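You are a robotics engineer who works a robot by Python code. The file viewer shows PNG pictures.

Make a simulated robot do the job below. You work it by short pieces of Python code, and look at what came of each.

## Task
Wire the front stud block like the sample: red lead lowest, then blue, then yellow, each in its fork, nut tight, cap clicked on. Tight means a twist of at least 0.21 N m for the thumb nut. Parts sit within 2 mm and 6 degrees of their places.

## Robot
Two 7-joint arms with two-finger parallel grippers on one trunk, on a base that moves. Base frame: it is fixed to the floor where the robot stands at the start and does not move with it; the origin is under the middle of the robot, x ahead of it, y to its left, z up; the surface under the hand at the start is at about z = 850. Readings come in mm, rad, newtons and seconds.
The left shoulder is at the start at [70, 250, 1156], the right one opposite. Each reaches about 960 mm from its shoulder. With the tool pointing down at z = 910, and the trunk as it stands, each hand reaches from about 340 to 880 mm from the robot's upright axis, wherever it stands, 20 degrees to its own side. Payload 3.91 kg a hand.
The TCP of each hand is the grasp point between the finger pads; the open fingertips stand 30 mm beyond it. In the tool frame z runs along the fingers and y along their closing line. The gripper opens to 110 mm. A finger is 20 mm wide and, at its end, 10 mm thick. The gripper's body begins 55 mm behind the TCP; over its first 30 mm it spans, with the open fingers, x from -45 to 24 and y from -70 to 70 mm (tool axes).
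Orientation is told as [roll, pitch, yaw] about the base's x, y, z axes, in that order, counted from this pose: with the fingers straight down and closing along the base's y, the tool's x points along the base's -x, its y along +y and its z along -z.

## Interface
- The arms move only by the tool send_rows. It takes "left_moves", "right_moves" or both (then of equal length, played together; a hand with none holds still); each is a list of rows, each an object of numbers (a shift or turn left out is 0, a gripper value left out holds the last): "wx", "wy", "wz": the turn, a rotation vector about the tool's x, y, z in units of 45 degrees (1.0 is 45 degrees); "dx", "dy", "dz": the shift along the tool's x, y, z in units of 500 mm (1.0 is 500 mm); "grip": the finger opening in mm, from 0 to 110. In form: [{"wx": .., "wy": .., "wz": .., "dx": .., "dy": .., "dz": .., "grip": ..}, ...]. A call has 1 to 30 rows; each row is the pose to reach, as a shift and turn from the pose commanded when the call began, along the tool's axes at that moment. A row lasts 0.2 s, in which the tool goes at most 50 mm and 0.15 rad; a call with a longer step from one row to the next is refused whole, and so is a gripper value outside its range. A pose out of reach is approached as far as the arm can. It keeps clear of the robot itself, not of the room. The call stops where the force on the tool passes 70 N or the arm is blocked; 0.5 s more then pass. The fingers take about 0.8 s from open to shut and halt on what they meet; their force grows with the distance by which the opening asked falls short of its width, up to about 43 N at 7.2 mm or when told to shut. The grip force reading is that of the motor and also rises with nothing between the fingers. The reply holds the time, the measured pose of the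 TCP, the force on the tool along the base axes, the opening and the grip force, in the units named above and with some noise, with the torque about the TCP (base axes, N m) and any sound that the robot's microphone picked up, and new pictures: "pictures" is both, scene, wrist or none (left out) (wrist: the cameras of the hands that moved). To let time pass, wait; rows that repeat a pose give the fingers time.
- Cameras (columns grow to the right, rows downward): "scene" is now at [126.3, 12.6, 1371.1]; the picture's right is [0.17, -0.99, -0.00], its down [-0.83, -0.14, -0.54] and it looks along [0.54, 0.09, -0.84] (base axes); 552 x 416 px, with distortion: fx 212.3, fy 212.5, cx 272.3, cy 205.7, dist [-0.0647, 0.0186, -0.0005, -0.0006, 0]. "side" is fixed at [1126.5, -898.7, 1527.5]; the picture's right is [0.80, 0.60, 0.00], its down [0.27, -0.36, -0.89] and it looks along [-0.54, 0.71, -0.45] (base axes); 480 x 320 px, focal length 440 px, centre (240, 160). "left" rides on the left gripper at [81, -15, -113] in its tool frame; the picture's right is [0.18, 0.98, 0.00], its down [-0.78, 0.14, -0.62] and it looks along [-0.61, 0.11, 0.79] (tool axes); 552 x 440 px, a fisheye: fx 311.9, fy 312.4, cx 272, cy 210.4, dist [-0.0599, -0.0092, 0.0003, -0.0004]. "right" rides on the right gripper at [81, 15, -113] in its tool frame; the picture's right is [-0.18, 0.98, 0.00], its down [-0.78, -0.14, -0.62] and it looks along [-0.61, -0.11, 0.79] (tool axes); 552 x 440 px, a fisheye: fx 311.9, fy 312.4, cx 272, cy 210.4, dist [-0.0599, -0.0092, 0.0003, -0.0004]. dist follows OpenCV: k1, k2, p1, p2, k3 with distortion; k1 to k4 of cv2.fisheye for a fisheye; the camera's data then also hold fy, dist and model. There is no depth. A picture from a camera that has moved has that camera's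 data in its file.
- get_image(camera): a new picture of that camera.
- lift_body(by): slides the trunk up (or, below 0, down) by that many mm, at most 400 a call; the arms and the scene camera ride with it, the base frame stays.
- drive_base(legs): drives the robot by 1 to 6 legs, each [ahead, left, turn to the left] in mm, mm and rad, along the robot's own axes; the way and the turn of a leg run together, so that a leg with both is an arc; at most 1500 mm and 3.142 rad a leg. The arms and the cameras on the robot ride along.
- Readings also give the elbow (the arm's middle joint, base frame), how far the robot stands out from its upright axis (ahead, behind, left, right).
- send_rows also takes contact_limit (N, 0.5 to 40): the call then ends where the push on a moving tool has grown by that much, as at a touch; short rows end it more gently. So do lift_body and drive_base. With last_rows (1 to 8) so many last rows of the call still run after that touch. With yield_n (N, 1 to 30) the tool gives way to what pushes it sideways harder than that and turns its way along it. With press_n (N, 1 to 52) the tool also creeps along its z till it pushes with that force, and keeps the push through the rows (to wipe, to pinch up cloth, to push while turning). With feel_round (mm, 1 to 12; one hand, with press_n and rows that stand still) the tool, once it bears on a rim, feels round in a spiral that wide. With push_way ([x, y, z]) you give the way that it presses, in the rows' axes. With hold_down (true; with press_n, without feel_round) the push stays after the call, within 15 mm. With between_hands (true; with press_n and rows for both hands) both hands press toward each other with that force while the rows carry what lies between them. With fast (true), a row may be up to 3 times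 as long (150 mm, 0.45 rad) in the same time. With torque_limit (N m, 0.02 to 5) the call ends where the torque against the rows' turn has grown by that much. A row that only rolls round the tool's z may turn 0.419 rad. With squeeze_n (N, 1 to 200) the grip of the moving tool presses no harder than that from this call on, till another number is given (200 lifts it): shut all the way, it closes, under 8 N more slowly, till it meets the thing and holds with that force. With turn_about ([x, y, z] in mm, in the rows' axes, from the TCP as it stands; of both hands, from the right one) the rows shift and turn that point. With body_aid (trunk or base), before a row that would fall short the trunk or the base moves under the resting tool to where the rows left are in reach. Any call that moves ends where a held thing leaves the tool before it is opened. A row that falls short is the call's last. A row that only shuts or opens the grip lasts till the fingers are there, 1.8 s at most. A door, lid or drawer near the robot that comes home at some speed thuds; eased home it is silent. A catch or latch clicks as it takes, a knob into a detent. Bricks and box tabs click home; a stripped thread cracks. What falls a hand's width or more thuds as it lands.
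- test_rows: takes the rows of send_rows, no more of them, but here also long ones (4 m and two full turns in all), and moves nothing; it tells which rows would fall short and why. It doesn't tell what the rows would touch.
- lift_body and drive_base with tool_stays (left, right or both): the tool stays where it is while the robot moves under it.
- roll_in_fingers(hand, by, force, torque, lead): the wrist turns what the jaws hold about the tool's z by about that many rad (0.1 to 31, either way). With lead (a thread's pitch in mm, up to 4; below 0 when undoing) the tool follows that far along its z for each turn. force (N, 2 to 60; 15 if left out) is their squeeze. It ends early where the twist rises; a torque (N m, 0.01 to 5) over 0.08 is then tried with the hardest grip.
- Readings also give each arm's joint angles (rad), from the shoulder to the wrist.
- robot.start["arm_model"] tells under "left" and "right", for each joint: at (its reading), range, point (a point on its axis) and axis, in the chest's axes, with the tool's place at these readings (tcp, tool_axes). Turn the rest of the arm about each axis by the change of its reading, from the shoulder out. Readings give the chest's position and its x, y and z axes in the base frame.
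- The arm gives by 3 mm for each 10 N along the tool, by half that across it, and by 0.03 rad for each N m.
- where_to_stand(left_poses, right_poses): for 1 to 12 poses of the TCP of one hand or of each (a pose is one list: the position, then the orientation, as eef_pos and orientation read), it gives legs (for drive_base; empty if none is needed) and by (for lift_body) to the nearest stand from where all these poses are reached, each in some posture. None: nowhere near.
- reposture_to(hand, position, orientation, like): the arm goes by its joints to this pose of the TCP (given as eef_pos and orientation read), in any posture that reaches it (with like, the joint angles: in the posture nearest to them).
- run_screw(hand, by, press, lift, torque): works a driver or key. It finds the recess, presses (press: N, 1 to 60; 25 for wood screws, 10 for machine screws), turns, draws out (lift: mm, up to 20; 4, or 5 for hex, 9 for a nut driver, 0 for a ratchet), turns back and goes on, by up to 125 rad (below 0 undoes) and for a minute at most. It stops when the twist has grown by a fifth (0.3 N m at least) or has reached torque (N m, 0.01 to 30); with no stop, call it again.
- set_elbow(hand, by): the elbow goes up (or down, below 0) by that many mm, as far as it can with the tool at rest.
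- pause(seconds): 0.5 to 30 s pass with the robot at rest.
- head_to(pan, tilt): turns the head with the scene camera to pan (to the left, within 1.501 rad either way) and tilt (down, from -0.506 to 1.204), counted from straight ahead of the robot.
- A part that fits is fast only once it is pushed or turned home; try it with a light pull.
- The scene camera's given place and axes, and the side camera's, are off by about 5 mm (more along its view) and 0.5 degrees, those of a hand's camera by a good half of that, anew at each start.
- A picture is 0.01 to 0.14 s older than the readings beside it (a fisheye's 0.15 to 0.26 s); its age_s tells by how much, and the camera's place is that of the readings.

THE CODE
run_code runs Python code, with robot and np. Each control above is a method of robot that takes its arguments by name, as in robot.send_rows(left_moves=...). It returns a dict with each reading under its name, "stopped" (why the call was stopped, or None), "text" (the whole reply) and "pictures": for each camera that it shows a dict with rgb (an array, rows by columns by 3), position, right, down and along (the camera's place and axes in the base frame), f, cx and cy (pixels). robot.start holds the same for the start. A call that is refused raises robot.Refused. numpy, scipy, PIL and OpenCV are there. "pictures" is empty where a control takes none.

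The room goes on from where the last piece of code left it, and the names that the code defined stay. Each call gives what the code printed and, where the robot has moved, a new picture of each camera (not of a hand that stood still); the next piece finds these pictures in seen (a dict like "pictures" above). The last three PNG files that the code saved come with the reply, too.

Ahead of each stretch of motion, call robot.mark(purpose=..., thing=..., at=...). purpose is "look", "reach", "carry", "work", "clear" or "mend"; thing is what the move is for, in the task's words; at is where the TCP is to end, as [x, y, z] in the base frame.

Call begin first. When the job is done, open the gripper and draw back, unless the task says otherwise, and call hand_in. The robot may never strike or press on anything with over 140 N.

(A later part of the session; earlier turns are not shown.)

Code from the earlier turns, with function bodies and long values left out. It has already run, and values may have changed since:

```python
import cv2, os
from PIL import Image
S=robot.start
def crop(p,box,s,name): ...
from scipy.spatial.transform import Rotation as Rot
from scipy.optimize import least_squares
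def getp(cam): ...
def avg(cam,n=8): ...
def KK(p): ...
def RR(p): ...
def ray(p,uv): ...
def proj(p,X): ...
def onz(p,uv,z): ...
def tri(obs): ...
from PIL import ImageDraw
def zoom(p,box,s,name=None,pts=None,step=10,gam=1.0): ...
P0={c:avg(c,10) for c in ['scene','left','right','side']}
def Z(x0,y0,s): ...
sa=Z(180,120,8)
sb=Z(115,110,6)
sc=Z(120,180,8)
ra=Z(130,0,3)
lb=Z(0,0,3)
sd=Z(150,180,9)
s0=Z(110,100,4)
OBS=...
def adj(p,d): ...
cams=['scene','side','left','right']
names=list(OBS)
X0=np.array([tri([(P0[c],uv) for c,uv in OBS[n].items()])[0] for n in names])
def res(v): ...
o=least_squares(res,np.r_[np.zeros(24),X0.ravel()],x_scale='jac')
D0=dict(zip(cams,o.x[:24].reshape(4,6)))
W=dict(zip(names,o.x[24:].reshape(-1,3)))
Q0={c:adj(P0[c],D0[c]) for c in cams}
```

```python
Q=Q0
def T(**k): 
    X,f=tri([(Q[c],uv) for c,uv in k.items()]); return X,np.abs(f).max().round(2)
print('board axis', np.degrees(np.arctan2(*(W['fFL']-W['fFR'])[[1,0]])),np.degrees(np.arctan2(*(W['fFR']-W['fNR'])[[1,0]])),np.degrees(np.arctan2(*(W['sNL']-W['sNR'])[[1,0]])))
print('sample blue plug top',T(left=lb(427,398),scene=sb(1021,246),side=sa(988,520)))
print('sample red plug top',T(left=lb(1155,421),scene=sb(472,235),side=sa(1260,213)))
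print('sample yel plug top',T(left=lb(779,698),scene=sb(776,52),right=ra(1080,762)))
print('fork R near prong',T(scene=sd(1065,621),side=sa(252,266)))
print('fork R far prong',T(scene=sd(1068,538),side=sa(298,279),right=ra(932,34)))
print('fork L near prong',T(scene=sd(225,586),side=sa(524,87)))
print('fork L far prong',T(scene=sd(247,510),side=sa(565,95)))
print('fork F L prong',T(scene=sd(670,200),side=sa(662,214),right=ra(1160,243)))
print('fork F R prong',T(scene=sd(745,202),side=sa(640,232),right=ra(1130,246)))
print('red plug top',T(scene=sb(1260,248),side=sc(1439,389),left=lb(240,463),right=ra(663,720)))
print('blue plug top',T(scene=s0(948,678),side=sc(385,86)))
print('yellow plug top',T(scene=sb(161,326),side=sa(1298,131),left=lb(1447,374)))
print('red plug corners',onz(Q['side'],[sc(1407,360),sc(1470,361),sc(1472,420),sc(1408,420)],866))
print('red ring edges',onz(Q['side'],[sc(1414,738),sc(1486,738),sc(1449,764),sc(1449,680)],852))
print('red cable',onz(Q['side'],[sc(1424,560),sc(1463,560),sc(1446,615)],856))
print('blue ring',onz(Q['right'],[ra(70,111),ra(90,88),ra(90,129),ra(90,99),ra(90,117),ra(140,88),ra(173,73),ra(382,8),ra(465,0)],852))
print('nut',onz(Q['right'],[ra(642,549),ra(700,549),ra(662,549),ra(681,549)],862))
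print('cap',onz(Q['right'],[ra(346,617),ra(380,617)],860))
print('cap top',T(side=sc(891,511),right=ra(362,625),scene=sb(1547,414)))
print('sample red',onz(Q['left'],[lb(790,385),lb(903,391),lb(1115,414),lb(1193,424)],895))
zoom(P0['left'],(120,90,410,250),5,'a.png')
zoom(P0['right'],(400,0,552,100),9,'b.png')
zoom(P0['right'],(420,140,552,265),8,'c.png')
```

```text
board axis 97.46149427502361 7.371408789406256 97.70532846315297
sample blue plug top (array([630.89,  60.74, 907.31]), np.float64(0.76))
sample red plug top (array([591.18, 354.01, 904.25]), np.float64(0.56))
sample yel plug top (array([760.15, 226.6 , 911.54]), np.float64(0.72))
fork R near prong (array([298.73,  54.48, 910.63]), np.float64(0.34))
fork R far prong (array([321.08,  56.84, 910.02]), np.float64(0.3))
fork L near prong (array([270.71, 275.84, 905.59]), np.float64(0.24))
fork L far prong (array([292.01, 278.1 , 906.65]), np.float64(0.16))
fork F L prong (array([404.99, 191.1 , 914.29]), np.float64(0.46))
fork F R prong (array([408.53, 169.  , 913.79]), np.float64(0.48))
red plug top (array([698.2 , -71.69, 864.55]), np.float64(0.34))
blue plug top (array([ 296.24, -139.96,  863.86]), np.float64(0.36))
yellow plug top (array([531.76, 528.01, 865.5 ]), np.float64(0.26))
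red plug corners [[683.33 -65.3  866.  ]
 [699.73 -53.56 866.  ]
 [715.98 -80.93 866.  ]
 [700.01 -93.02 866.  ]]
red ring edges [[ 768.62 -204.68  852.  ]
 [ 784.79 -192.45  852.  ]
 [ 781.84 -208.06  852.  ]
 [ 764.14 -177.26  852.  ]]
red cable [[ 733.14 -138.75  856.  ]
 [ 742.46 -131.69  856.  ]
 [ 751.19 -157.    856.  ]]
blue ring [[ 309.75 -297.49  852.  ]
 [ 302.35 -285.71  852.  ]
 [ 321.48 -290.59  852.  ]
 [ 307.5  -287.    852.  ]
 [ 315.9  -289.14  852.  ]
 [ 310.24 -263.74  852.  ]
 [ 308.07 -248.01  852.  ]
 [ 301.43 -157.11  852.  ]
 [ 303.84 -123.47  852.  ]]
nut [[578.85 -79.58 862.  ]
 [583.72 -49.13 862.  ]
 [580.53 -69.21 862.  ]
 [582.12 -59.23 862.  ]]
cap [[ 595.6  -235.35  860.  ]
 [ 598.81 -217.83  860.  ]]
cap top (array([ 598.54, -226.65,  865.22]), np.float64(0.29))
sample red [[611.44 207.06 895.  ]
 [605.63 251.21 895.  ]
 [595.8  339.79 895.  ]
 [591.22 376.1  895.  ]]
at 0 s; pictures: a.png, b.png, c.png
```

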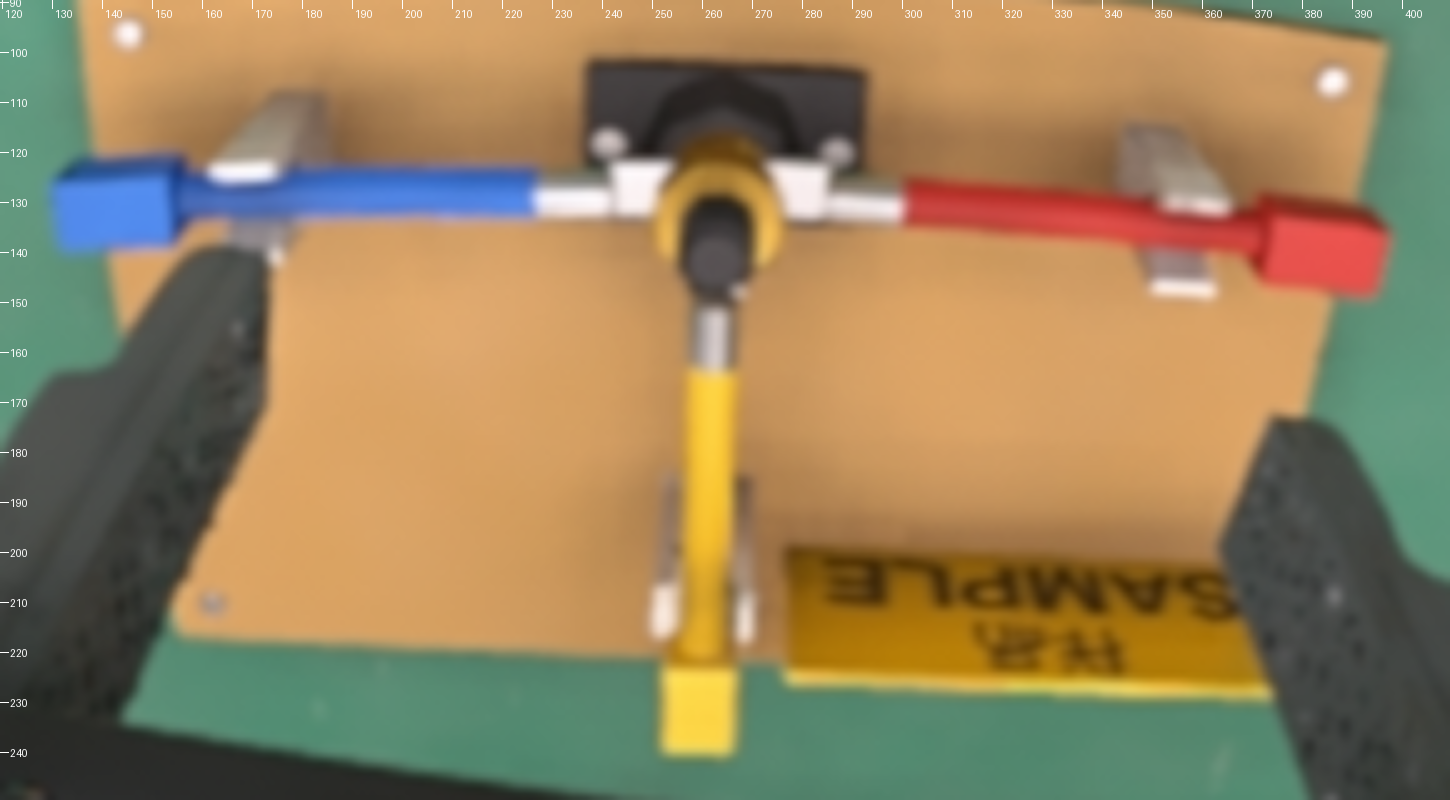

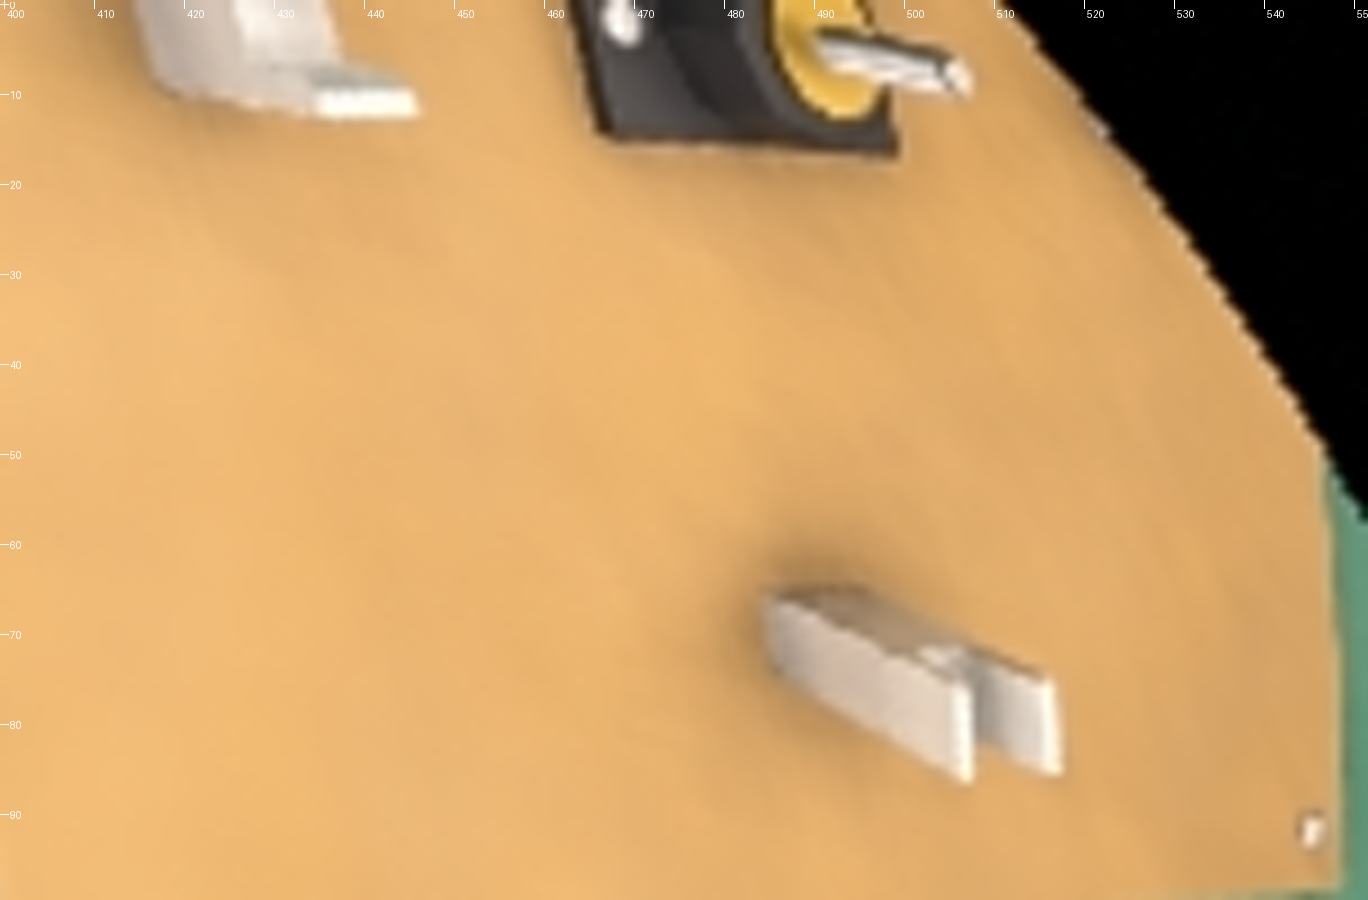

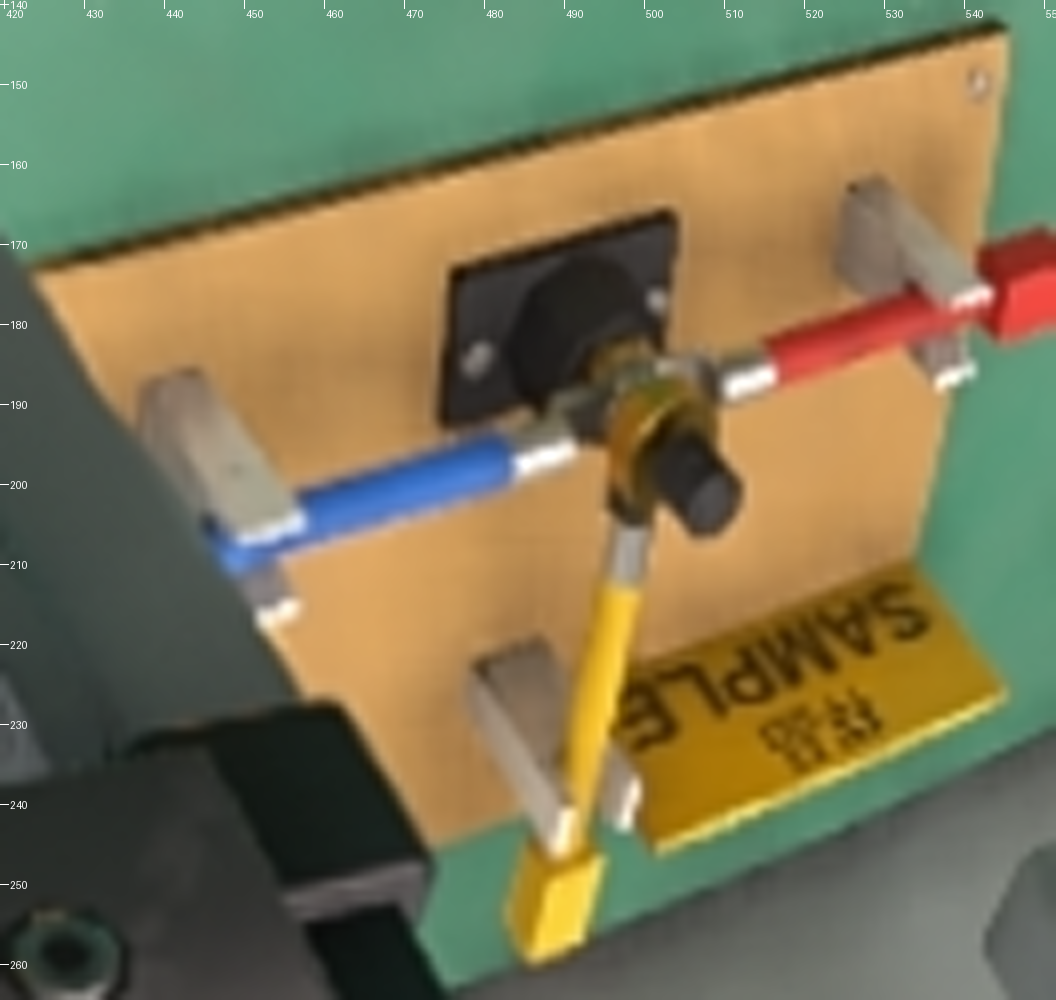

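```python
R0=np.diag([-1.,1,-1])
def Rof(o): return Rot.from_euler('xyz',o).as_matrix()@R0
def Ry(yaw_deg): return Rof([0,0,np.radians(yaw_deg)])
def u(a): return np.array([np.cos(np.radians(a)),np.sin(np.radians(a)),0])
AM=S['arm_model']
def fk(h,q):
    m=AM[h]; R=np.eye(3); t=np.zeros(3); pts=[]
    for i in range(7):
        p=np.array(m['point'][i]); a=np.array(m['axis'][i]); a=a/np.linalg.norm(a)
        pts.append(R@p+t)
        Ri=Rot.from_rotvec(a*(q[i]-m['at'][i])).as_matrix()
        t=R@(p-Ri@p)+t; R=R@Ri
    return R@np.array(m['tcp'])+t, R@np.array(m['tool_axes']).T, np.array(pts)
def ik(h,p,R,q0,chest,free7=True):
    rg=np.array(AM[h]['range']).copy()
    if free7: rg[6]=[-9,9]
    q0=np.clip(q0,rg[:,0]+1e-3,rg[:,1]-1e-3)
    def f(q):
        P,Rr,_=fk(h,q); return np.r_[(P+chest-p),200*Rot.from_matrix(Rr@R.T).as_rotvec(),1.0*(q-q0)]
    o=least_squares(f,q0,bounds=(rg[:,0],rg[:,1])); return o.x,np.linalg.norm(o.fun[:6])
def chain(h,wps,chest):
    q=np.array(AM[h]['at']); p=fk(h,q)[0]+chest; y=0
    for n,P,Y in wps:
        for t in np.linspace(0,1,10)[1:]:
            q,e=ik(h,p+(P-p)*t,Ry(y+(Y-y)*t),q,chest)
        p,y=P,Y; print(h,n,q,round(e,1),'elbow',fk(h,q)[2][3]+chest)
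stud=np.array([295.9,166.7,0]); G=60; zz=lambda z:np.array([0,0,z])
rp=np.array([776.1,-197.3,881])+G*u(121.8); bp=np.array([311.5,-288.7,881])+G*u(95.9); yp=np.array([385.7,505.5,881])+G*u(8.8)
rq=stud+G*u(97.5)+zz(922); bq=stud+G*u(-82.5)+zz(925); yq=stud+G*u(7.5)+zz(929)
for ch in [np.array([4,0,1156.]),np.array([-76,60,1156.])]:
    print(ch)
    chain('left',[('rp',rp,121.8),('rq',rq,97.5),('yp',yp,8.8),('yq',yq,7.5)],ch)
    chain('right',[('bp',bp,95.9),('bq',bq,-82.5),('nut',np.array([580,-65,885]),-45),('stud',stud+zz(940),-45)],ch)
def ps(p,y): return [float(v) for v in p]+[0,0,float(np.radians(y))]
for kw in [dict(left_poses=[ps(rp,121.8),ps(rq,97.5),ps(yp,8.8),ps(yq,7.5)]),dict(right_poses=[ps(bp,95.9),ps(bq,-82.5)]),dict(right_poses=[ps([580,-65,885],-45),ps(stud+zz(940),-45),ps(stud+zz(970),0),ps(stud+zz(940),45)]),
  dict(left_poses=[ps(rp,121.8),ps(rq,97.5),ps(yp,8.8),ps(yq,7.5)],right_poses=[ps(bp,95.9),ps(bq,-82.5),ps(stud+zz(940),-45),ps(stud+zz(970),0)])]:
    try: print(robot.where_to_stand(**kw)['text'])
    except Exception as e: print(e)
print('chest front edge',onz(Q['scene'],[(75,243),(300,285),(550,325)],1240))
```

```text
[   4.    0. 1156.]
left rp [ 1.44 -0.4  -1.56  0.26 -1.66  1.42 -0.35] 13.5 elbow [ 426.98   75.13 1110.43]
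left rq [ 1.82  0.99 -2.05  2.51 -1.57  1.33  0.03] 38.7 elbow [ 298.66  574.51 1206.43]
left yp [ 2.23  1.49 -2.51  1.94 -1.62  1.3  -2.55] 0.0 elbow [ 113.88  647.61 1171.14]
left yq [ 2.04  0.73 -2.22  2.46 -1.59  1.1  -1.4 ] 0.0 elbow [ 349.5   505.19 1286.26]
right bp [ 0.48  0.87 -0.73  2.51 -1.98  2.01 -3.53] 19.0 elbow [ 207.97 -547.16  926.31]
right bq [ 1.06 -0.05 -1.35  2.07 -1.94  2.01  0.27] 0.0 elbow [ 419.15 -211.39  965.2 ]
right nut [ 1.2   0.42 -1.29  1.66 -1.9   1.72 -1.19] 0.0 elbow [ 419.65 -395.64 1027.63]
right stud [ 1.16 -0.19 -1.39  1.92 -1.88  1.93 -0.34] 0.0 elbow [ 428.08 -156.1  1005.08]
[ -76.   60. 1156.]
left rp [ 1.44 -0.4  -1.57  0.26 -1.67  1.18 -0.34] 86.9 elbow [ 346.88  135.13 1109.67]
left rq [ 1.48  0.84 -1.64  2.41 -1.71  1.52  0.13] 0.0 elbow [ 268.87  595.74 1131.7 ]
left yp [ 1.49  1.27 -1.7   1.81 -1.64  1.38 -2.44] 0.0 elbow [ 124.8   686.57 1143.54]
left yq [ 1.54  0.67 -1.65  2.18 -1.65  1.51 -1.49] 0.0 elbow [ 315.58  542.09 1144.72]
right bp [ 0.96  1.19 -1.19  2.37 -1.85  1.59 -3.69] 0.0 elbow [ 129.46 -555.09 1069.09]
right bq [ 1.05  0.15 -1.23  2.05 -1.95  2.01  0.03] 0.0 elbow [ 339.1  -229.84  965.29]
right nut [ 1.21  0.44 -1.22  1.43 -1.92  1.7  -1.45] 0.0 elbow [ 338.43 -342.71 1032.58]
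right stud [ 1.15  0.01 -1.3   1.93 -1.89  1.95 -0.55] 0.0 elbow [ 357.25 -174.32  998.8 ]
legs: [[0.0, -225.0, 0.0], [0.0, 0.0, -0.262]]
by: 0.0
legs: []
by: 100.0
legs: []
by: 0.0
legs: [[225.0, 0.0, 0.0]]
by: 300.0
chest front edge [[ 153.83  161.78 1240.  ]
 [ 154.48    1.51 1240.  ]
 [ 155.26 -146.09 1240.  ]]
at 0 s; pictures: scene, side
```

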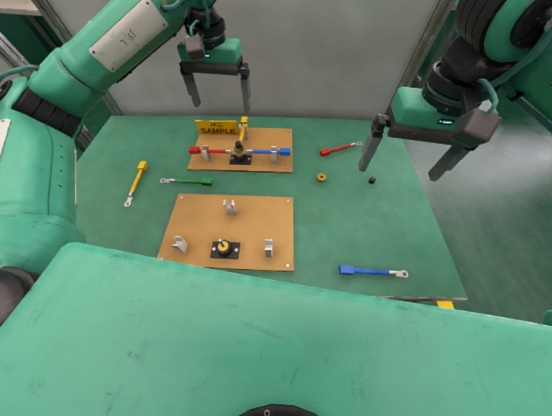

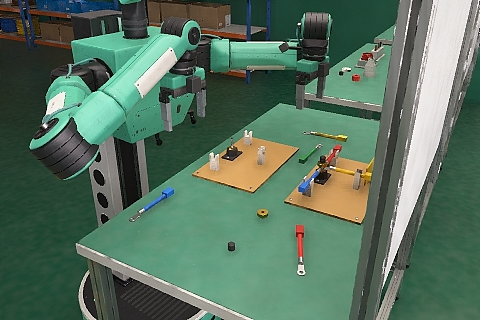

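```python
last=S
def pose(h,r=None):
    r=r or last
    return np.array(r[h+'_eef_pos'],float),Rof(r[h+'_orientation'])
def row(p0,Rr0,p,R,grip=None,rv=None):
    d=Rr0.T@(np.array(p)-p0)/500; w=(Rot.from_matrix(Rr0.T@R).as_rotvec() if rv is None else np.array(rv))/(np.pi/4)
    o=dict(dx=d[0],dy=d[1],dz=d[2],wx=w[0],wy=w[1],wz=w[2]); o={k:float(v) for k,v in o.items()}
    if grip is not None: o['grip']=float(grip)
    return o
def test(h,wps,b):
    p0,Rr0=pose(h); Rb=Rot.from_euler('z',b[2],degrees=True).as_matrix(); rows=[]
    for P,Y in wps:
        rows.append(row(p0,Rr0,Rb.T@(np.array(P)-[b[0],b[1],b[3]]),Ry(Y-b[2])))
    try: return robot.test_rows(**{h+'_moves':rows})['text']
    except Exception as e: return str(e)
Lw=[(rp+zz(80),121.8),(rp,121.8),(rp+zz(110),121.8),(rq+zz(60),97.5),(rq,97.5),(rq+zz(80),97.5),(yp+zz(80),8.8),(yp,8.8),(yp+zz(100),8.8),(yq+zz(60),7.5),(yq,7.5)]
Rw=[(bp+zz(80),95.9),(bp,95.9),(bp+zz(100),95.9),((bp+bq)/2+zz(80),7),(bq+zz(60),-82.5),(bq,-82.5),(bq+zz(80),-82.5),([580,-65,960],-45),([580,-65,885],-45),(stud+zz(990),-45),(stud+zz(940),-45)]
import time
for b in [(0,0,0,0),(0,0,0,100),(-20,-100,0,0),(-20,-100,0,80),(-40,-60,-10,50),(-20,-200,0,0)]:
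    t=time.time();print('==',b);print('L',test('left',Lw,b));print('R',test('right',Rw,b),time.time()-t)
```

```text
== (0, 0, 0, 0)
L left hand would fall short: row 1, 2, 3, 4, 5, 6, 7 (row 1: joint 2 at its end (1 is at the shoulder); short by 14.0 mm and 0.052 rad; another posture of the arm reaches the last pose; with body_aid the robot looks for a place from which the rows are in reach)
R right hand would fall short: row 1, 2, 3, 4 (row 1: joint 4 at its end (1 is at the shoulder); short by 78.0 mm and 0.611 rad; another posture of the arm reaches the last pose; with body_aid the robot looks for a place from which the rows are in reach) 3.2316126823425293
== (0, 0, 0, 100)
L left hand would fall short: row 1, 2, 3, 4, 5, 6, 7 (row 1: joint 2 at its end (1 is at the shoulder); short by 22.0 mm and 0.087 rad; another posture of the arm reaches the last pose; with body_aid the robot looks for a place from which the rows are in reach)
R right hand would fall short: row 1, 2, 3, 4 (row 1: joint 4 at its end (1 is at the shoulder); short by 125.0 mm and 0.698 rad; another posture of the arm reaches the last pose; with body_aid the robot looks for a place from which the rows are in reach) 2.715050220489502
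== (-20, -100, 0, 0)
L left hand would fall short: row 4, 5, 6, 7 (row 4: joint 4 at its end (1 is at the shoulder); short by 45.0 mm and 0.035 rad; another posture of the arm reaches the last pose; with body_aid the robot looks for a place from which the rows are in reach)
R right hand would fall short: row 3, 10 (row 3: joint 4, 7 at its end (1 is at the shoulder); short by 29.0 mm and 0.0 rad; another posture of the arm reaches the last pose; with body_aid the robot looks for a place from which the rows are in reach) 4.058701515197754
== (-20, -100, 0, 80)
L left hand would fall short: row 4, 5, 6, 7 (row 4: joint 4 at its end (1 is at the shoulder); short by 35.0 mm and 0.017 rad; another posture of the arm reaches the last pose; with body_aid the robot looks for a place from which the rows are in reach)
R every row is in reach 2.495305061340332
== (-40, -60, -10, 50)
L left hand would fall short: row 4, 5, 6, 7 (row 4: joint 4 at its end (1 is at the shoulder); short by 78.0 mm and 0.052 rad; another posture of the arm reaches the last pose; with body_aid the robot looks for a place from which the rows are in reach)
R right hand would fall short: row 1, 2, 3, 4, 8, 9, 10, 11 (row 1: joint 7 at its end (1 is at the shoulder); short by 29.0 mm and 0.262 rad; no clear posture reaches the last pose from here; it does with the base 71.0 mm ahead and 71.0 to the left; it does with the tool turned by [0.157, 0.209, 0.0] rad about the base axes; with body_aid the robot looks for a place from which the rows are in reach) 4.475429058074951
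== (-20, -200, 0, 0)
L left hand would fall short: row 7, 8, 9 (row 7: joint 7 at its end (1 is at the shoulder); short by 16.0 mm and 0.07 rad; another posture of the arm reaches the last pose; with body_aid the robot looks for a place from which the rows are in reach)
R right hand would fall short: row 5, 6, 7, 8, 9, 10, 11 (row 5: joint 2 at its end (1 is at the shoulder); short by 26.0 mm and 0.227 rad; no clear posture reaches the last pose from here; it does with the base 0.0 mm ahead and 100.0 to the left; it does with the tool turned by [0.524, 0.0, 0.0] rad about the base axes; with body_aid the robot looks for a place from which the rows are in reach) 5.005104064941406
at 0 s; pictures: scene, side
```

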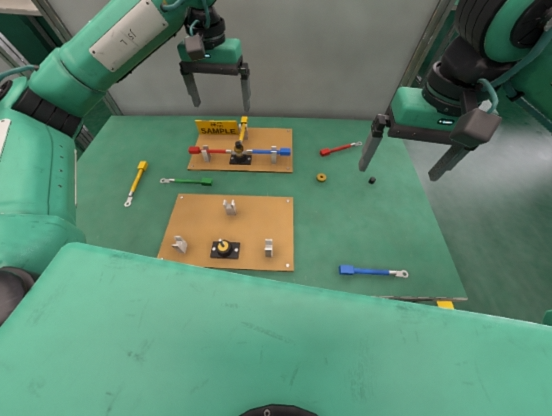

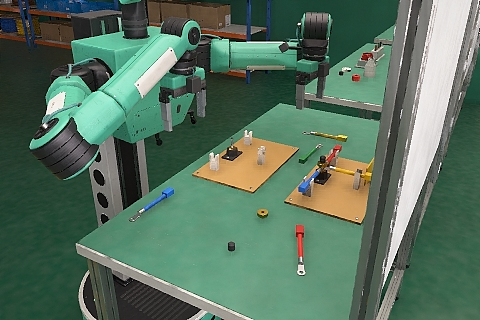

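```python
def short(s): return s[:130]
for b in [(-60,-100,0,80),(-60,-120,0,80),(-50,-140,0,100),(-70,-110,5,80),(-40,-130,10,80),(-20,-150,15,80),(-60,-130,5,120),(-30,-130,10,140)]:
    print('==',b);print('L',short(test('left',Lw,b)));print('R',short(test('right',Rw,b)))
```

```text
== (-60, -100, 0, 80)
L left hand would fall short: row 1, 2, 3 (row 1: joint 4 at its end (1 is at the shoulder); short by 29.0 mm and 0.122 rad; another
R right hand would fall short: row 3, 8, 9, 10 (row 3: joint 3, 7 at its end (1 is at the shoulder); short by 23.0 mm and 0.0 rad; a
== (-60, -120, 0, 80)
L left hand would fall short: row 1, 2, 3 (row 1: the arm is stretched; short by 20.0 mm and 0.087 rad; another posture of the arm r
R right hand would fall short: row 3, 8, 9, 10 (row 3: joint 7 at its end (1 is at the shoulder); short by 15.0 mm and 0.0 rad; anot
== (-50, -140, 0, 100)
L left hand would fall short: row 1, 2, 3 (row 1: the arm is stretched; short by 3.0 mm and 0.017 rad; another posture of the arm re
R right hand would fall short: row 8, 9, 10, 11 (row 8: the arm would meet the other arm; short by 156.0 mm and 0.314 rad; no clear 
== (-70, -110, 5, 80)
L left hand would fall short: row 1, 2, 3, 4 (row 1: joint 2 at its end (1 is at the shoulder); short by 61.0 mm and 0.262 rad; anot
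R every row is in reach
== (-40, -130, 10, 80)
L left hand would fall short: row 1, 2, 3 (row 1: joint 2 at its end (1 is at the shoulder); short by 47.0 mm and 0.192 rad; another
R right hand would fall short: row 3 (row 3: joint 4 at its end (1 is at the shoulder); short by 9.0 mm and 0.0 rad; another posture
== (-20, -150, 15, 80)
L left hand would fall short: row 1, 2, 3 (row 1: joint 2 at its end (1 is at the shoulder); short by 47.0 mm and 0.175 rad; another
R right hand would fall short: row 1, 2, 3, 4 (row 1: joint 4 at its end (1 is at the shoulder); short by 102.0 mm and 0.506 rad; an
== (-60, -130, 5, 120)
L left hand would fall short: row 1, 2, 3 (row 1: the arm is stretched; short by 48.0 mm and 0.192 rad; another posture of the arm r
R every row is in reach
== (-30, -130, 10, 140)
L left hand would fall short: row 1, 2, 3 (row 1: joint 2 at its end (1 is at the shoulder); short by 46.0 mm and 0.175 rad; another
R every row is in reach
at 0 s; pictures: scene, side
```

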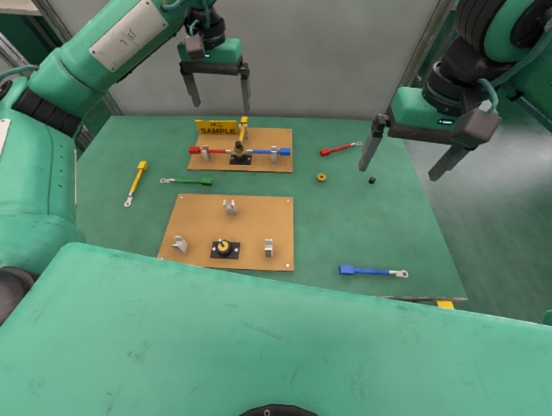

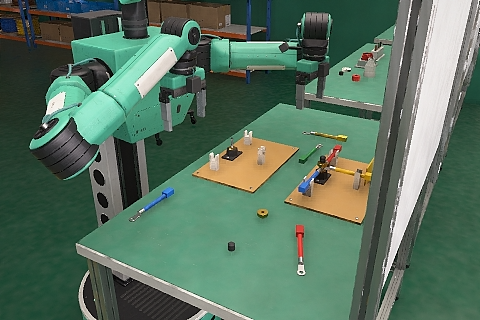

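```python
G=62
rp=np.array([776.1,-197.3,882])+G*u(121.8); bp=np.array([311.5,-288.7,882])+G*u(95.9); yp=np.array([385.7,505.5,882])+G*u(8.8)
L1=[(rp+zz(60),121.8),(rp,121.8),(rp+zz(40),121.8),(rp+[-60,60,130],115)]
R1=[(bp+zz(50),98),(bp,98),(bp+zz(30),96),(bp+[30,40,120],60)]
for b in [(-20,-100,0,80),(-25,-115,0,80),(-25,-125,0,90),(-30,-130,0,80),(-20,-120,0,100)]:
    print('==',b);print('L',short(test('left',L1,b)));print('R',short(test('right',R1,b)))
    ch=np.array([4+b[0],b[1],1156+b[3]]); chain('left',[('rp',rp,121.8)],ch); chain('right',[('bp',bp+zz(50),96),('bp',bp,96)],ch)
for b in [(-85,-10,0,90),(-85,-40,0,90)]:
    print('==',b);print('L',short(test('left',Lw[3:],b)));print('R',short(test('right',Rw[4:],b)))
```

```text
== (-20, -100, 0, 80)
L every row is in reach
R every row is in reach
left rp [ 1.32 -0.34 -1.29  0.12 -1.96  1.38 -0.55] 0.3 elbow [ 410.69   -0.07 1149.94]
right bp [ 1.06  0.71 -1.48  2.43 -2.01  1.7  -3.14] 0.0 elbow [ 327.07 -594.84 1083.3 ]
right bp [ 0.98  0.72 -1.56  2.37 -2.14  1.63 -3.18] 0.0 elbow [ 312.25 -597.33 1062.59]
== (-25, -115, 0, 80)
L every row is in reach
R every row is in reach
left rp [ 1.31 -0.28 -1.29  0.19 -1.97  1.39 -0.54] 0.1 elbow [ 412.04    4.51 1145.12]
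right bp [ 1.07  0.66 -1.49  2.4  -2.    1.7  -3.12] 0.0 elbow [ 334.72 -594.23 1082.61]
right bp [ 1.    0.67 -1.57  2.34 -2.13  1.63 -3.16] 0.0 elbow [ 320.12 -597.06 1061.5 ]
== (-25, -125, 0, 90)
L every row is in reach
R every row is in reach
left rp [ 1.29 -0.24 -1.29  0.25 -1.98  1.39 -0.53] 0.0 elbow [ 414.72    9.95 1145.73]
right bp [ 1.07  0.63 -1.52  2.38 -2.02  1.68 -3.1 ] 0.0 elbow [ 340.33 -594.36 1088.98]
right bp [ 1.    0.64 -1.6   2.32 -2.15  1.61 -3.14] 0.0 elbow [ 326.17 -596.9  1067.98]
== (-30, -130, 0, 80)
L every row is in reach
R every row is in reach
left rp [ 1.3  -0.25 -1.28  0.23 -1.97  1.4  -0.55] 0.0 elbow [ 411.11    3.54 1142.68]
right bp [ 1.09  0.61 -1.5   2.37 -1.99  1.7  -3.1 ] 0.0 elbow [ 341.33 -593.62 1082.52]
right bp [ 1.02  0.62 -1.58  2.31 -2.12  1.63 -3.14] 0.0 elbow [ 327.06 -596.7  1061.03]
== (-20, -120, 0, 100)
L every row is in reach
R every row is in reach
left rp [ 1.27 -0.24 -1.29  0.26 -1.99  1.38 -0.51] 0.0 elbow [ 417.88   14.74 1149.41]
right bp [ 1.06  0.65 -1.55  2.39 -2.06  1.67 -3.11] 0.0 elbow [ 339.21 -595.   1095.59]
right bp [ 0.99  0.65 -1.62  2.32 -2.18  1.59 -3.15] 0.0 elbow [ 325.21 -596.96 1075.07]
== (-85, -10, 0, 90)
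L every row is in reach
R every row is in reach
== (-85, -40, 0, 90)
L every row is in reach
R every row is in reach
at 0 s; pictures: scene, side
```

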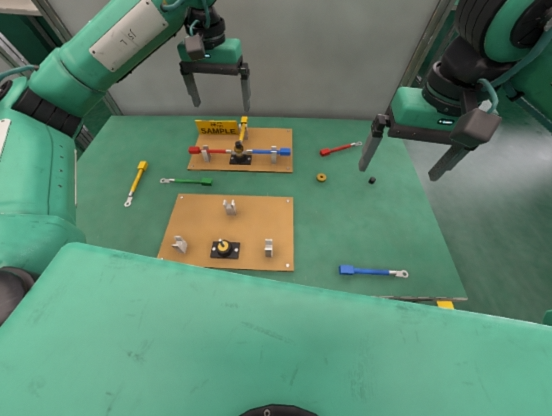

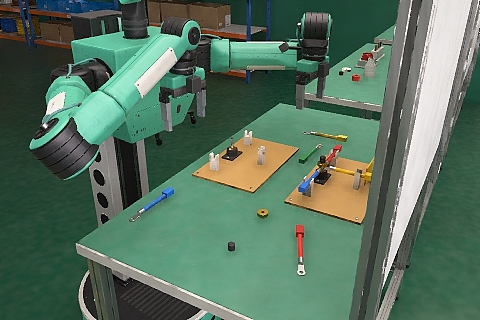

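```python
def show(r,hs=('left','right')):
    global last; last=r
    print('t',r['time_s'],'stopped:',r['stopped'])
    for h in hs:
        print(h,np.array(r[h+'_eef_pos']),np.degrees(r[h+'_orientation']),'F',r[h+'_wrist_force'],'T',r[h+'_ft_torque'],'gap',r[h+'_finger_gap'],r[h+'_grasp_force'],'q',np.array(r[h+'_joint angles']))
    for k in r:
        if k not in S: print(k,':',r[k])
def mark(p,t,a): robot.mark(purpose=p,thing=t,at=[float(v) for v in a])
b=(-15,-140,0,90);tl,tr=test('left',L1,b),test('right',R1,b);print(tl,tr)
if 'every' in tl and 'every' in tr:
    mark('reach','red lead and blue lead',rp)
    r=robot.drive_base(legs=[[-15,-140,0]]); print(r['stopped'])
    r=robot.lift_body(by=90); show(r); print(r['text'])
```

```text
every row is in reach every row is in reach
None
t 3.4 stopped: None
left [ 536.7   71.8 1210.6] [-0.11  0.23  0.11] F [-0.2, 0.8, 0.0] T [0.0, 0.0, 0.01] gap 109.7 0.0 q [ 1.53  0.72 -1.09  1.83 -1.48  2.01 -2.02]
right [ 380.9 -293.3 1227.4] [-0.06  0.17  0.11] F [0.8, 0.2, -0.6] T [0.03, 0.0, -0.02] gap 110.0 0.1 q [ 1.57  0.68 -1.    2.23 -1.21  2.01 -1.51]
time_s: 3.4
left_eef_pos: [536.7, 71.8, 1210.6]
left_orientation: [-0.002, 0.004, 0.002]
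left_wrist_force: [-0.2, 0.8, 0.0]
left_ft_torque: [0.0, 0.0, 0.01]
left_finger_gap: 109.7
left_grasp_force: 0.0
left_joint angles: [1.532, 0.719, -1.094, 1.826, -1.482, 2.012, -2.021]
left_elbow: [365.4, 364.7, 1242.8]
right_eef_pos: [380.9, -293.3, 1227.4]
right_orientation: [-0.001, 0.003, 0.002]
right_wrist_force: [0.8, 0.2, -0.6]
right_ft_torque: [0.03, 0.0, -0.02]
right_finger_gap: 110.0
right_grasp_force: 0.1
right_joint angles: [1.567, 0.681, -1.005, 2.231, -1.206, 2.007, -1.511]
right_elbow: [380.1, -628.3, 1257.4]
trunk travel left (down, up): [-682.0, 258.0]
robot x, y, heading: [-16.7, -141.6, 0.005]
stands out: [606.0, 290.0, 583.0, 571.0]
chest position: [-9.2, -139.0, 1246.5]
chest axes: [[1.0, 0.0016, -0.0042], [-0.0016, 1.0, -0.0001], [0.0042, 0.0001, 1.0]]
head pan, tilt: [0.173, 0.993]
at 3 s; pictures: scene, right, left, side
```

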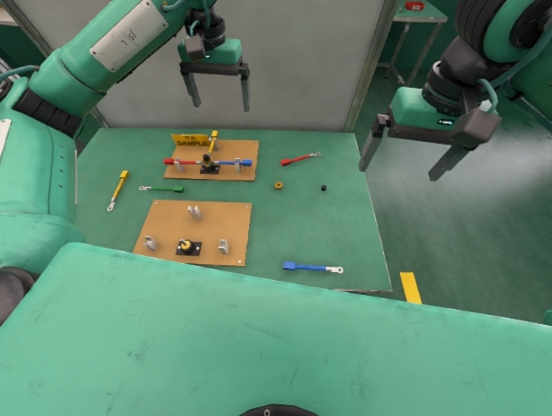

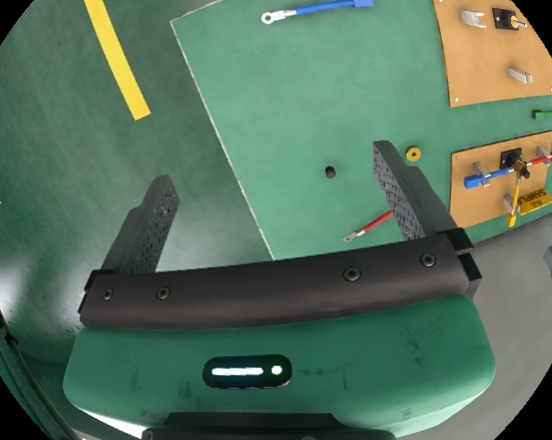

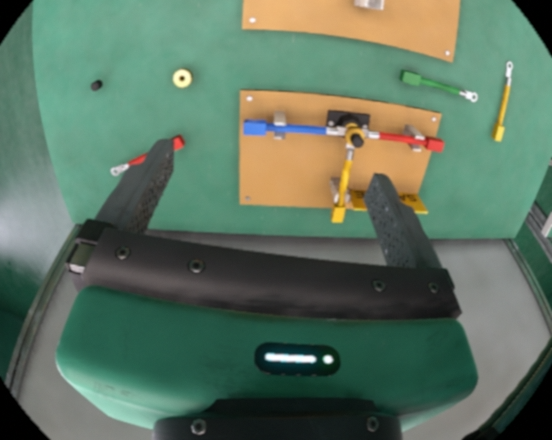

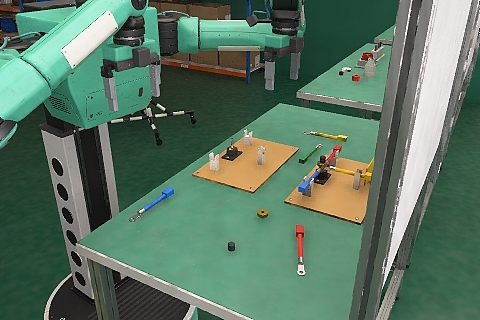

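```python
P1={c:avg(c,8) for c in ['scene','left','right']}
print('far edge',onz(Q0['scene'],[(250,116),(380,120)],850), onz(adj(P1['scene'],D0['scene']),[(354,133),(392,290)],850))
pp=[getp('left') for _ in range(6)]; print(np.std([q['position'] for q in pp],0),np.std([q['along'] for q in pp],0)*1000)
from scipy.interpolate import BSpline
cmd={h:None for h in ['left','right']}
def yawof(R): return np.degrees(Rot.from_matrix(R@R0.T).as_euler('xyz')[2])
def curve(h,ctrl):
    # ctrl: list of (pos,yaw); smooth B-spline from the present pose through the control polygon
    p0,Rr0=cmd[h] or pose(h); e0=np.degrees(Rot.from_matrix(Rr0@R0.T).as_euler('xyz'))
    C=np.array([np.r_[p0,e0]]+[np.r_[p,(np.r_[0,0,y] if np.isscalar(y) else y)] for p,y in ctrl]); k=min(2,len(C)-1)
    kn=np.r_[np.zeros(k),np.linspace(0,1,len(C)-k+1),np.ones(k)]
    return p0,Rr0,BSpline(kn,C,k)(np.linspace(0,1,400))
def plan(hs,v=42,w=7.4,nmin=2):
    cs={h:curve(h,c[0]) for h,c in hs.items()}; ss={}
    for h,(p0,Rr0,X) in cs.items():
        d=np.diff(X,axis=0); ss[h]=np.r_[0,np.cumsum(np.maximum(np.linalg.norm(d[:,:3],axis=1)/v,np.linalg.norm(d[:,3:],axis=1)/w)+1e-9)]
    L=max(s[-1] for s in ss.values()); n=max(nmin,int(np.ceil(L)))
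    while True:
        i=np.arange(n); sp=np.minimum(1,np.minimum((i+1)/2.0,(n-i)/3.0))
        if sp.sum()>=L: break
        n+=1
    fr=np.cumsum(sp)/sp.sum(); out={};end={}
    for h,(p0,Rr0,X) in cs.items():
        rows=[]; g=hs[h][1]; g0=last[h+'_finger_gap']
        for f in fr:
            x=np.array([np.interp(f*ss[h][-1],ss[h],X[:,j]) for j in range(6)])
            rows.append(row(p0,Rr0,x[:3],Rof(np.radians(x[3:])),g))
        out[h+'_moves']=rows; end[h]=(x[:3],Rof(np.radians(x[3:])))
    return out,end
def go(hs,v=42,w=7.4,nmin=2,dry=False,chk=True,**kw):
    out,end=plan(hs,v,w,nmin)
    if chk or dry:
        t=robot.test_rows(**out)['text']
        if dry or 'every row' not in t: print(len(list(out.values())[0]),'rows;',t); return None
    r=robot.send_rows(**out,**kw)
    for h in hs: cmd[h]=None if r['stopped'] else end[h]
    show(r,list(hs)); return r
A={'left':([(rp+zz(120),115),(rp+zz(45),121.8)],40),'right':([(bp+[20,0,130],70),(bp+zz(45),95.9)],40)}
go(A,dry=True)
```

```text
far edge [[ 864.8   233.72  850.  ]
 [ 938.17 -293.64  850.  ]] [[ 939.26 -353.16  850.  ]
 [ 276.49 -438.29  850.  ]]
[0. 0. 0.] [0. 0. 0.]
19 rows; every row is in reach
at 3 s; pictures: scene, side
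```

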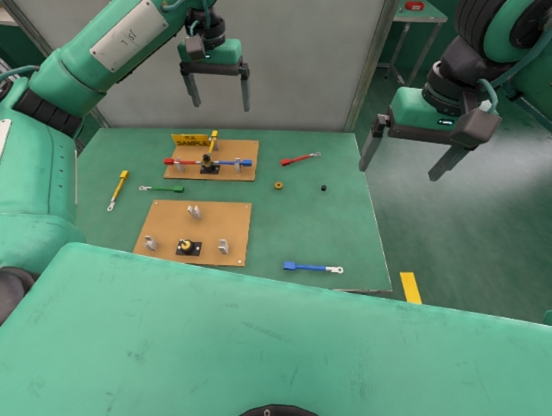

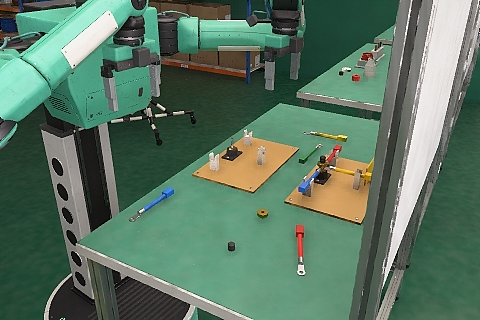

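```python
mark('reach','red lead and blue lead',rp)
r=go(A)
P2={c:avg(c,8) for c in ['left','right']}
zoom(P2['left'],(130,0,430,260),4,'a.png',step=20,pts=proj(adj(P2['left'],D0['left']),[W['rring'],rp-zz(25)]))
zoom(P2['right'],(130,0,430,260),4,'b.png',step=20,pts=proj(adj(P2['right'],D0['right']),[W['bring'],bp-zz(25)]))
```

```text
t 8.4 stopped: None
left [ 741.8 -144.2  928.4] [ -0.06  -0.11 121.64] F [-0.7, -0.7, 0.8] T [-0.06, -0.02, -0.02] gap 39.8 0.0 q [ 1.4  -0.03 -1.59  0.68 -1.67  1.43 -0.3 ]
right [ 303.7 -228.2  929.6] [-0.06  0.   96.03] F [-0.1, 0.0, 0.4] T [-0.03, 0.01, -0.02] gap 39.9 0.0 q [ 1.26  0.57 -1.73  2.4  -1.99  1.55 -2.96]
left joints allow a turn about the tool's z of : [2.618, -3.316]
right joints allow a turn about the tool's z of : [6.109, -0.175]
at 8 s; pictures: scene, right, left, side, a.png, b.png
```

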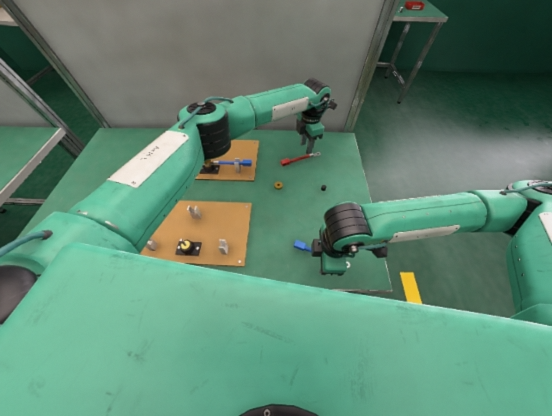

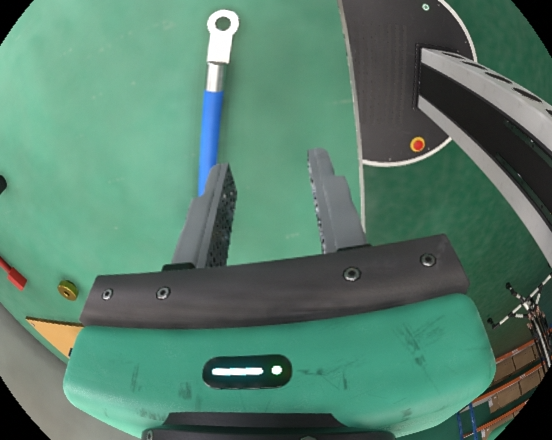

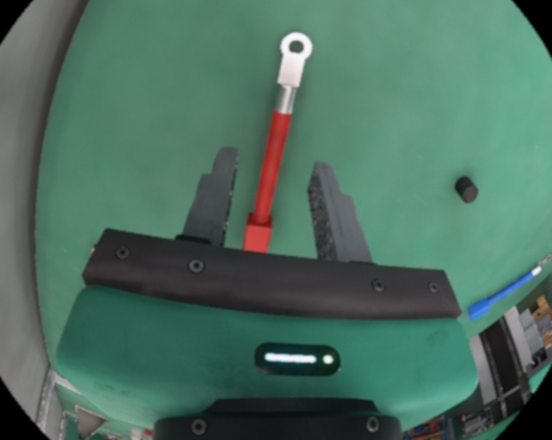

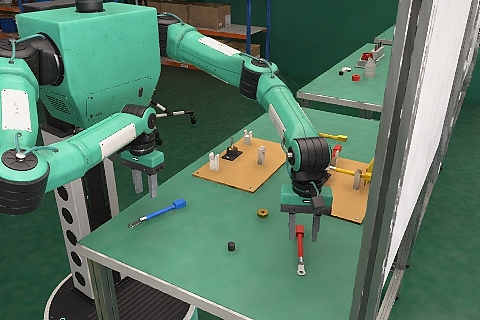

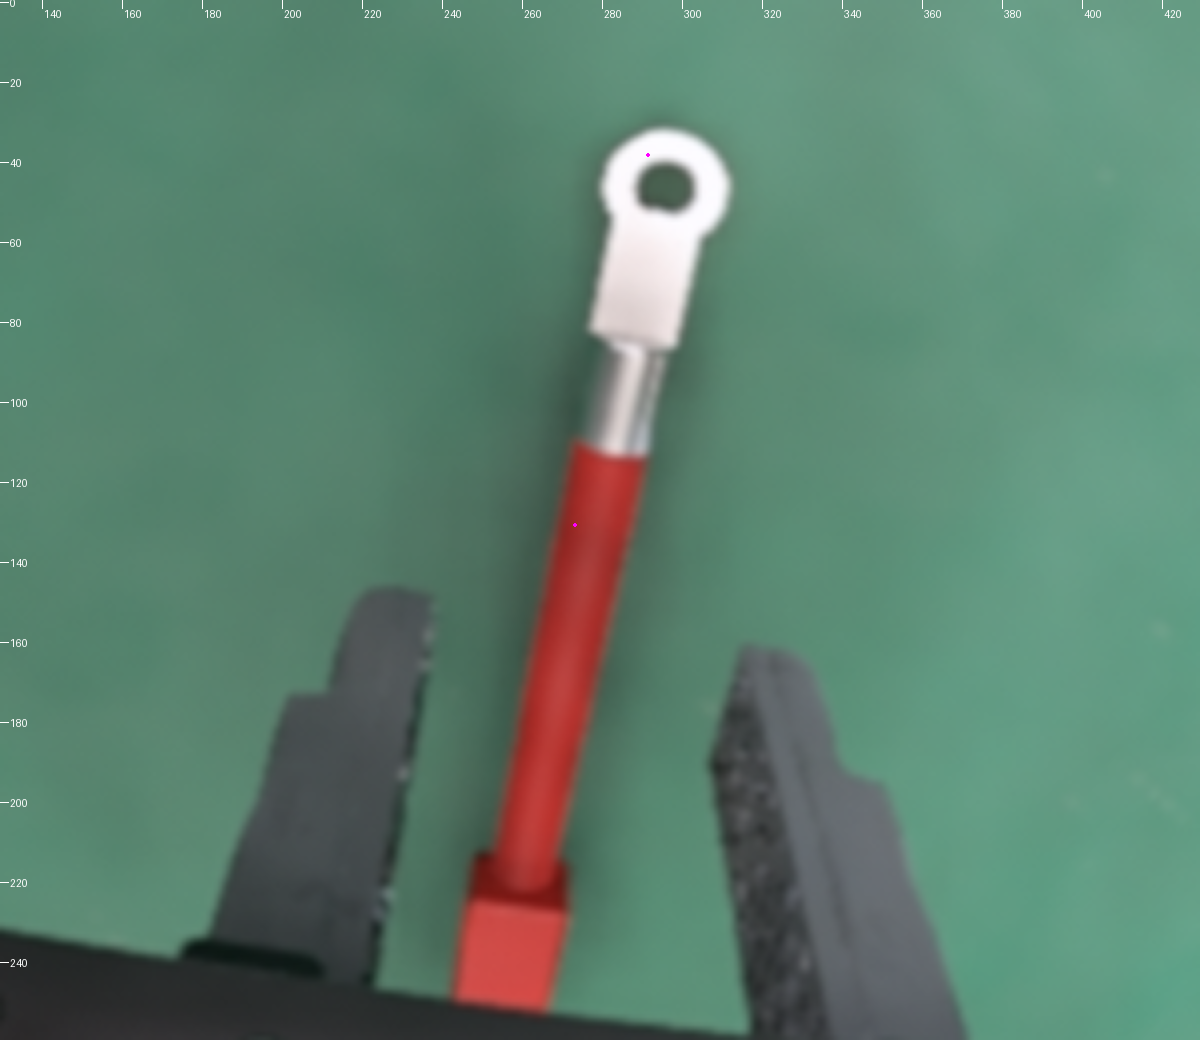

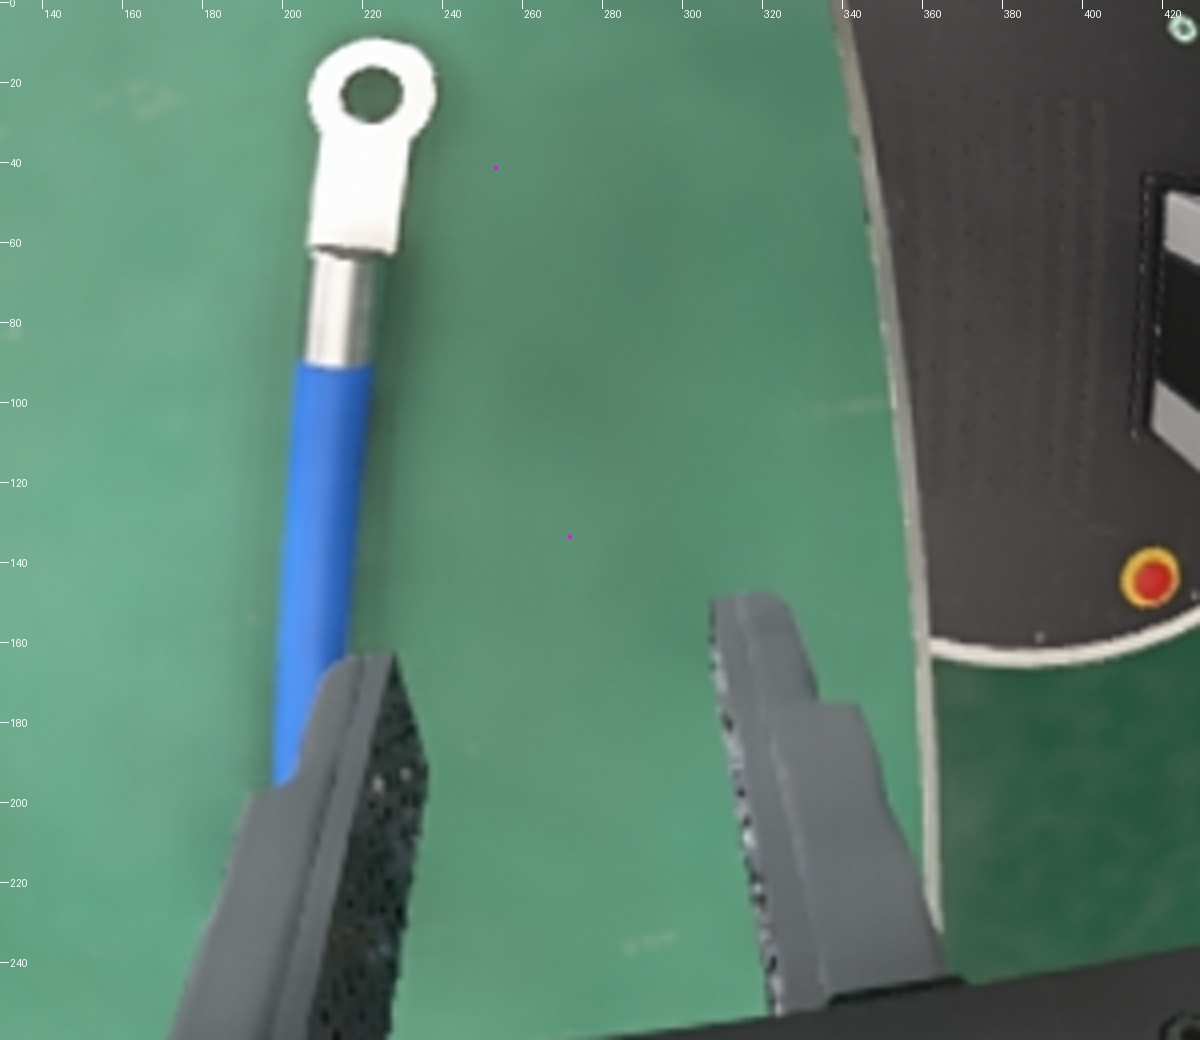

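```python
print(r['text'])
P2['side']=avg('side',8);P2['scene']=avg('scene',8)
I=np.vstack([np.array(zoom(P0['side'],(110,120,380,285),5)),np.array(zoom(P2['side'],(110,120,380,285),5))]); Image.fromarray(I).save('a.png')
za=Z(130,0,4)
for nm,d in [('raw',np.zeros(6)),('adj',None)]:
    ql=adj(P2['left'],D0['left'] if d is None else d); qr=adj(P2['right'],D0['right'] if d is None else d)
    a=onz(ql,za(666,187),852); b=onz(ql,za(525,870),857); print(nm,'red',a,b,np.degrees(np.arctan2(*(b-a)[[1,0]])), onz(ql,(467,189),858))
    a=onz(qr,za(372,94),852); b=onz(qr,za(314,640),857); print(nm,'blue',a,b,np.degrees(np.arctan2(*(b-a)[[1,0]])), onz(qr,(68,290),858))
```

```text
time_s: 8.4
left_eef_pos: [741.8, -144.2, 928.4]
left_orientation: [-0.001, -0.002, 2.123]
left_wrist_force: [-0.7, -0.7, 0.8]
left_ft_torque: [-0.06, -0.02, -0.02]
left_finger_gap: 39.8
left_grasp_force: 0.0
left_joint angles: [1.398, -0.026, -1.59, 0.684, -1.674, 1.426, -0.302]
left_elbow: [447.3, 81.7, 1176.5]
right_eef_pos: [303.7, -228.2, 929.6]
right_orientation: [-0.001, 0.0, 1.676]
right_wrist_force: [-0.1, 0.0, 0.4]
right_ft_torque: [-0.03, 0.01, -0.02]
right_finger_gap: 39.9
right_grasp_force: 0.0
right_joint angles: [1.258, 0.572, -1.726, 2.403, -1.993, 1.553, -2.96]
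right_elbow: [386.8, -589.1, 1137.0]
left joints allow a turn about the tool's z of: [2.618, -3.316]
right joints allow a turn about the tool's z of: [6.109, -0.175]
trunk travel left (down, up): [-682.0, 258.0]
robot x, y, heading: [-16.7, -141.6, 0.005]
stands out: [837.0, 290.0, 310.0, 523.0]
chest position: [-9.2, -139.2, 1245.8]
chest axes: [[1.0, 0.0016, -0.0043], [-0.0016, 1.0, 0.0005], [0.0043, -0.0005, 1.0]]
head pan, tilt: [0.173, 0.993]
raw red [ 769.69 -195.7   852.  ] [702.74 -86.67 857.  ] 121.55227509639819 [ 595.04 -223.53  858.  ]
raw blue [ 328.71 -304.08  852.  ] [ 350.57 -211.83  857.  ] 76.66630303872527 [582.6 -54.  858. ]
adj red [ 770.65 -195.32  852.  ] [702.62 -85.04 857.  ] 121.67058273878675 [ 594.32 -223.76  858.  ]
adj blue [ 328.72 -303.59  852.  ] [ 350.71 -211.82  857.  ] 76.52746973171969 [582.97 -54.28 858.  ]
at 8 s; pictures: a.png
```

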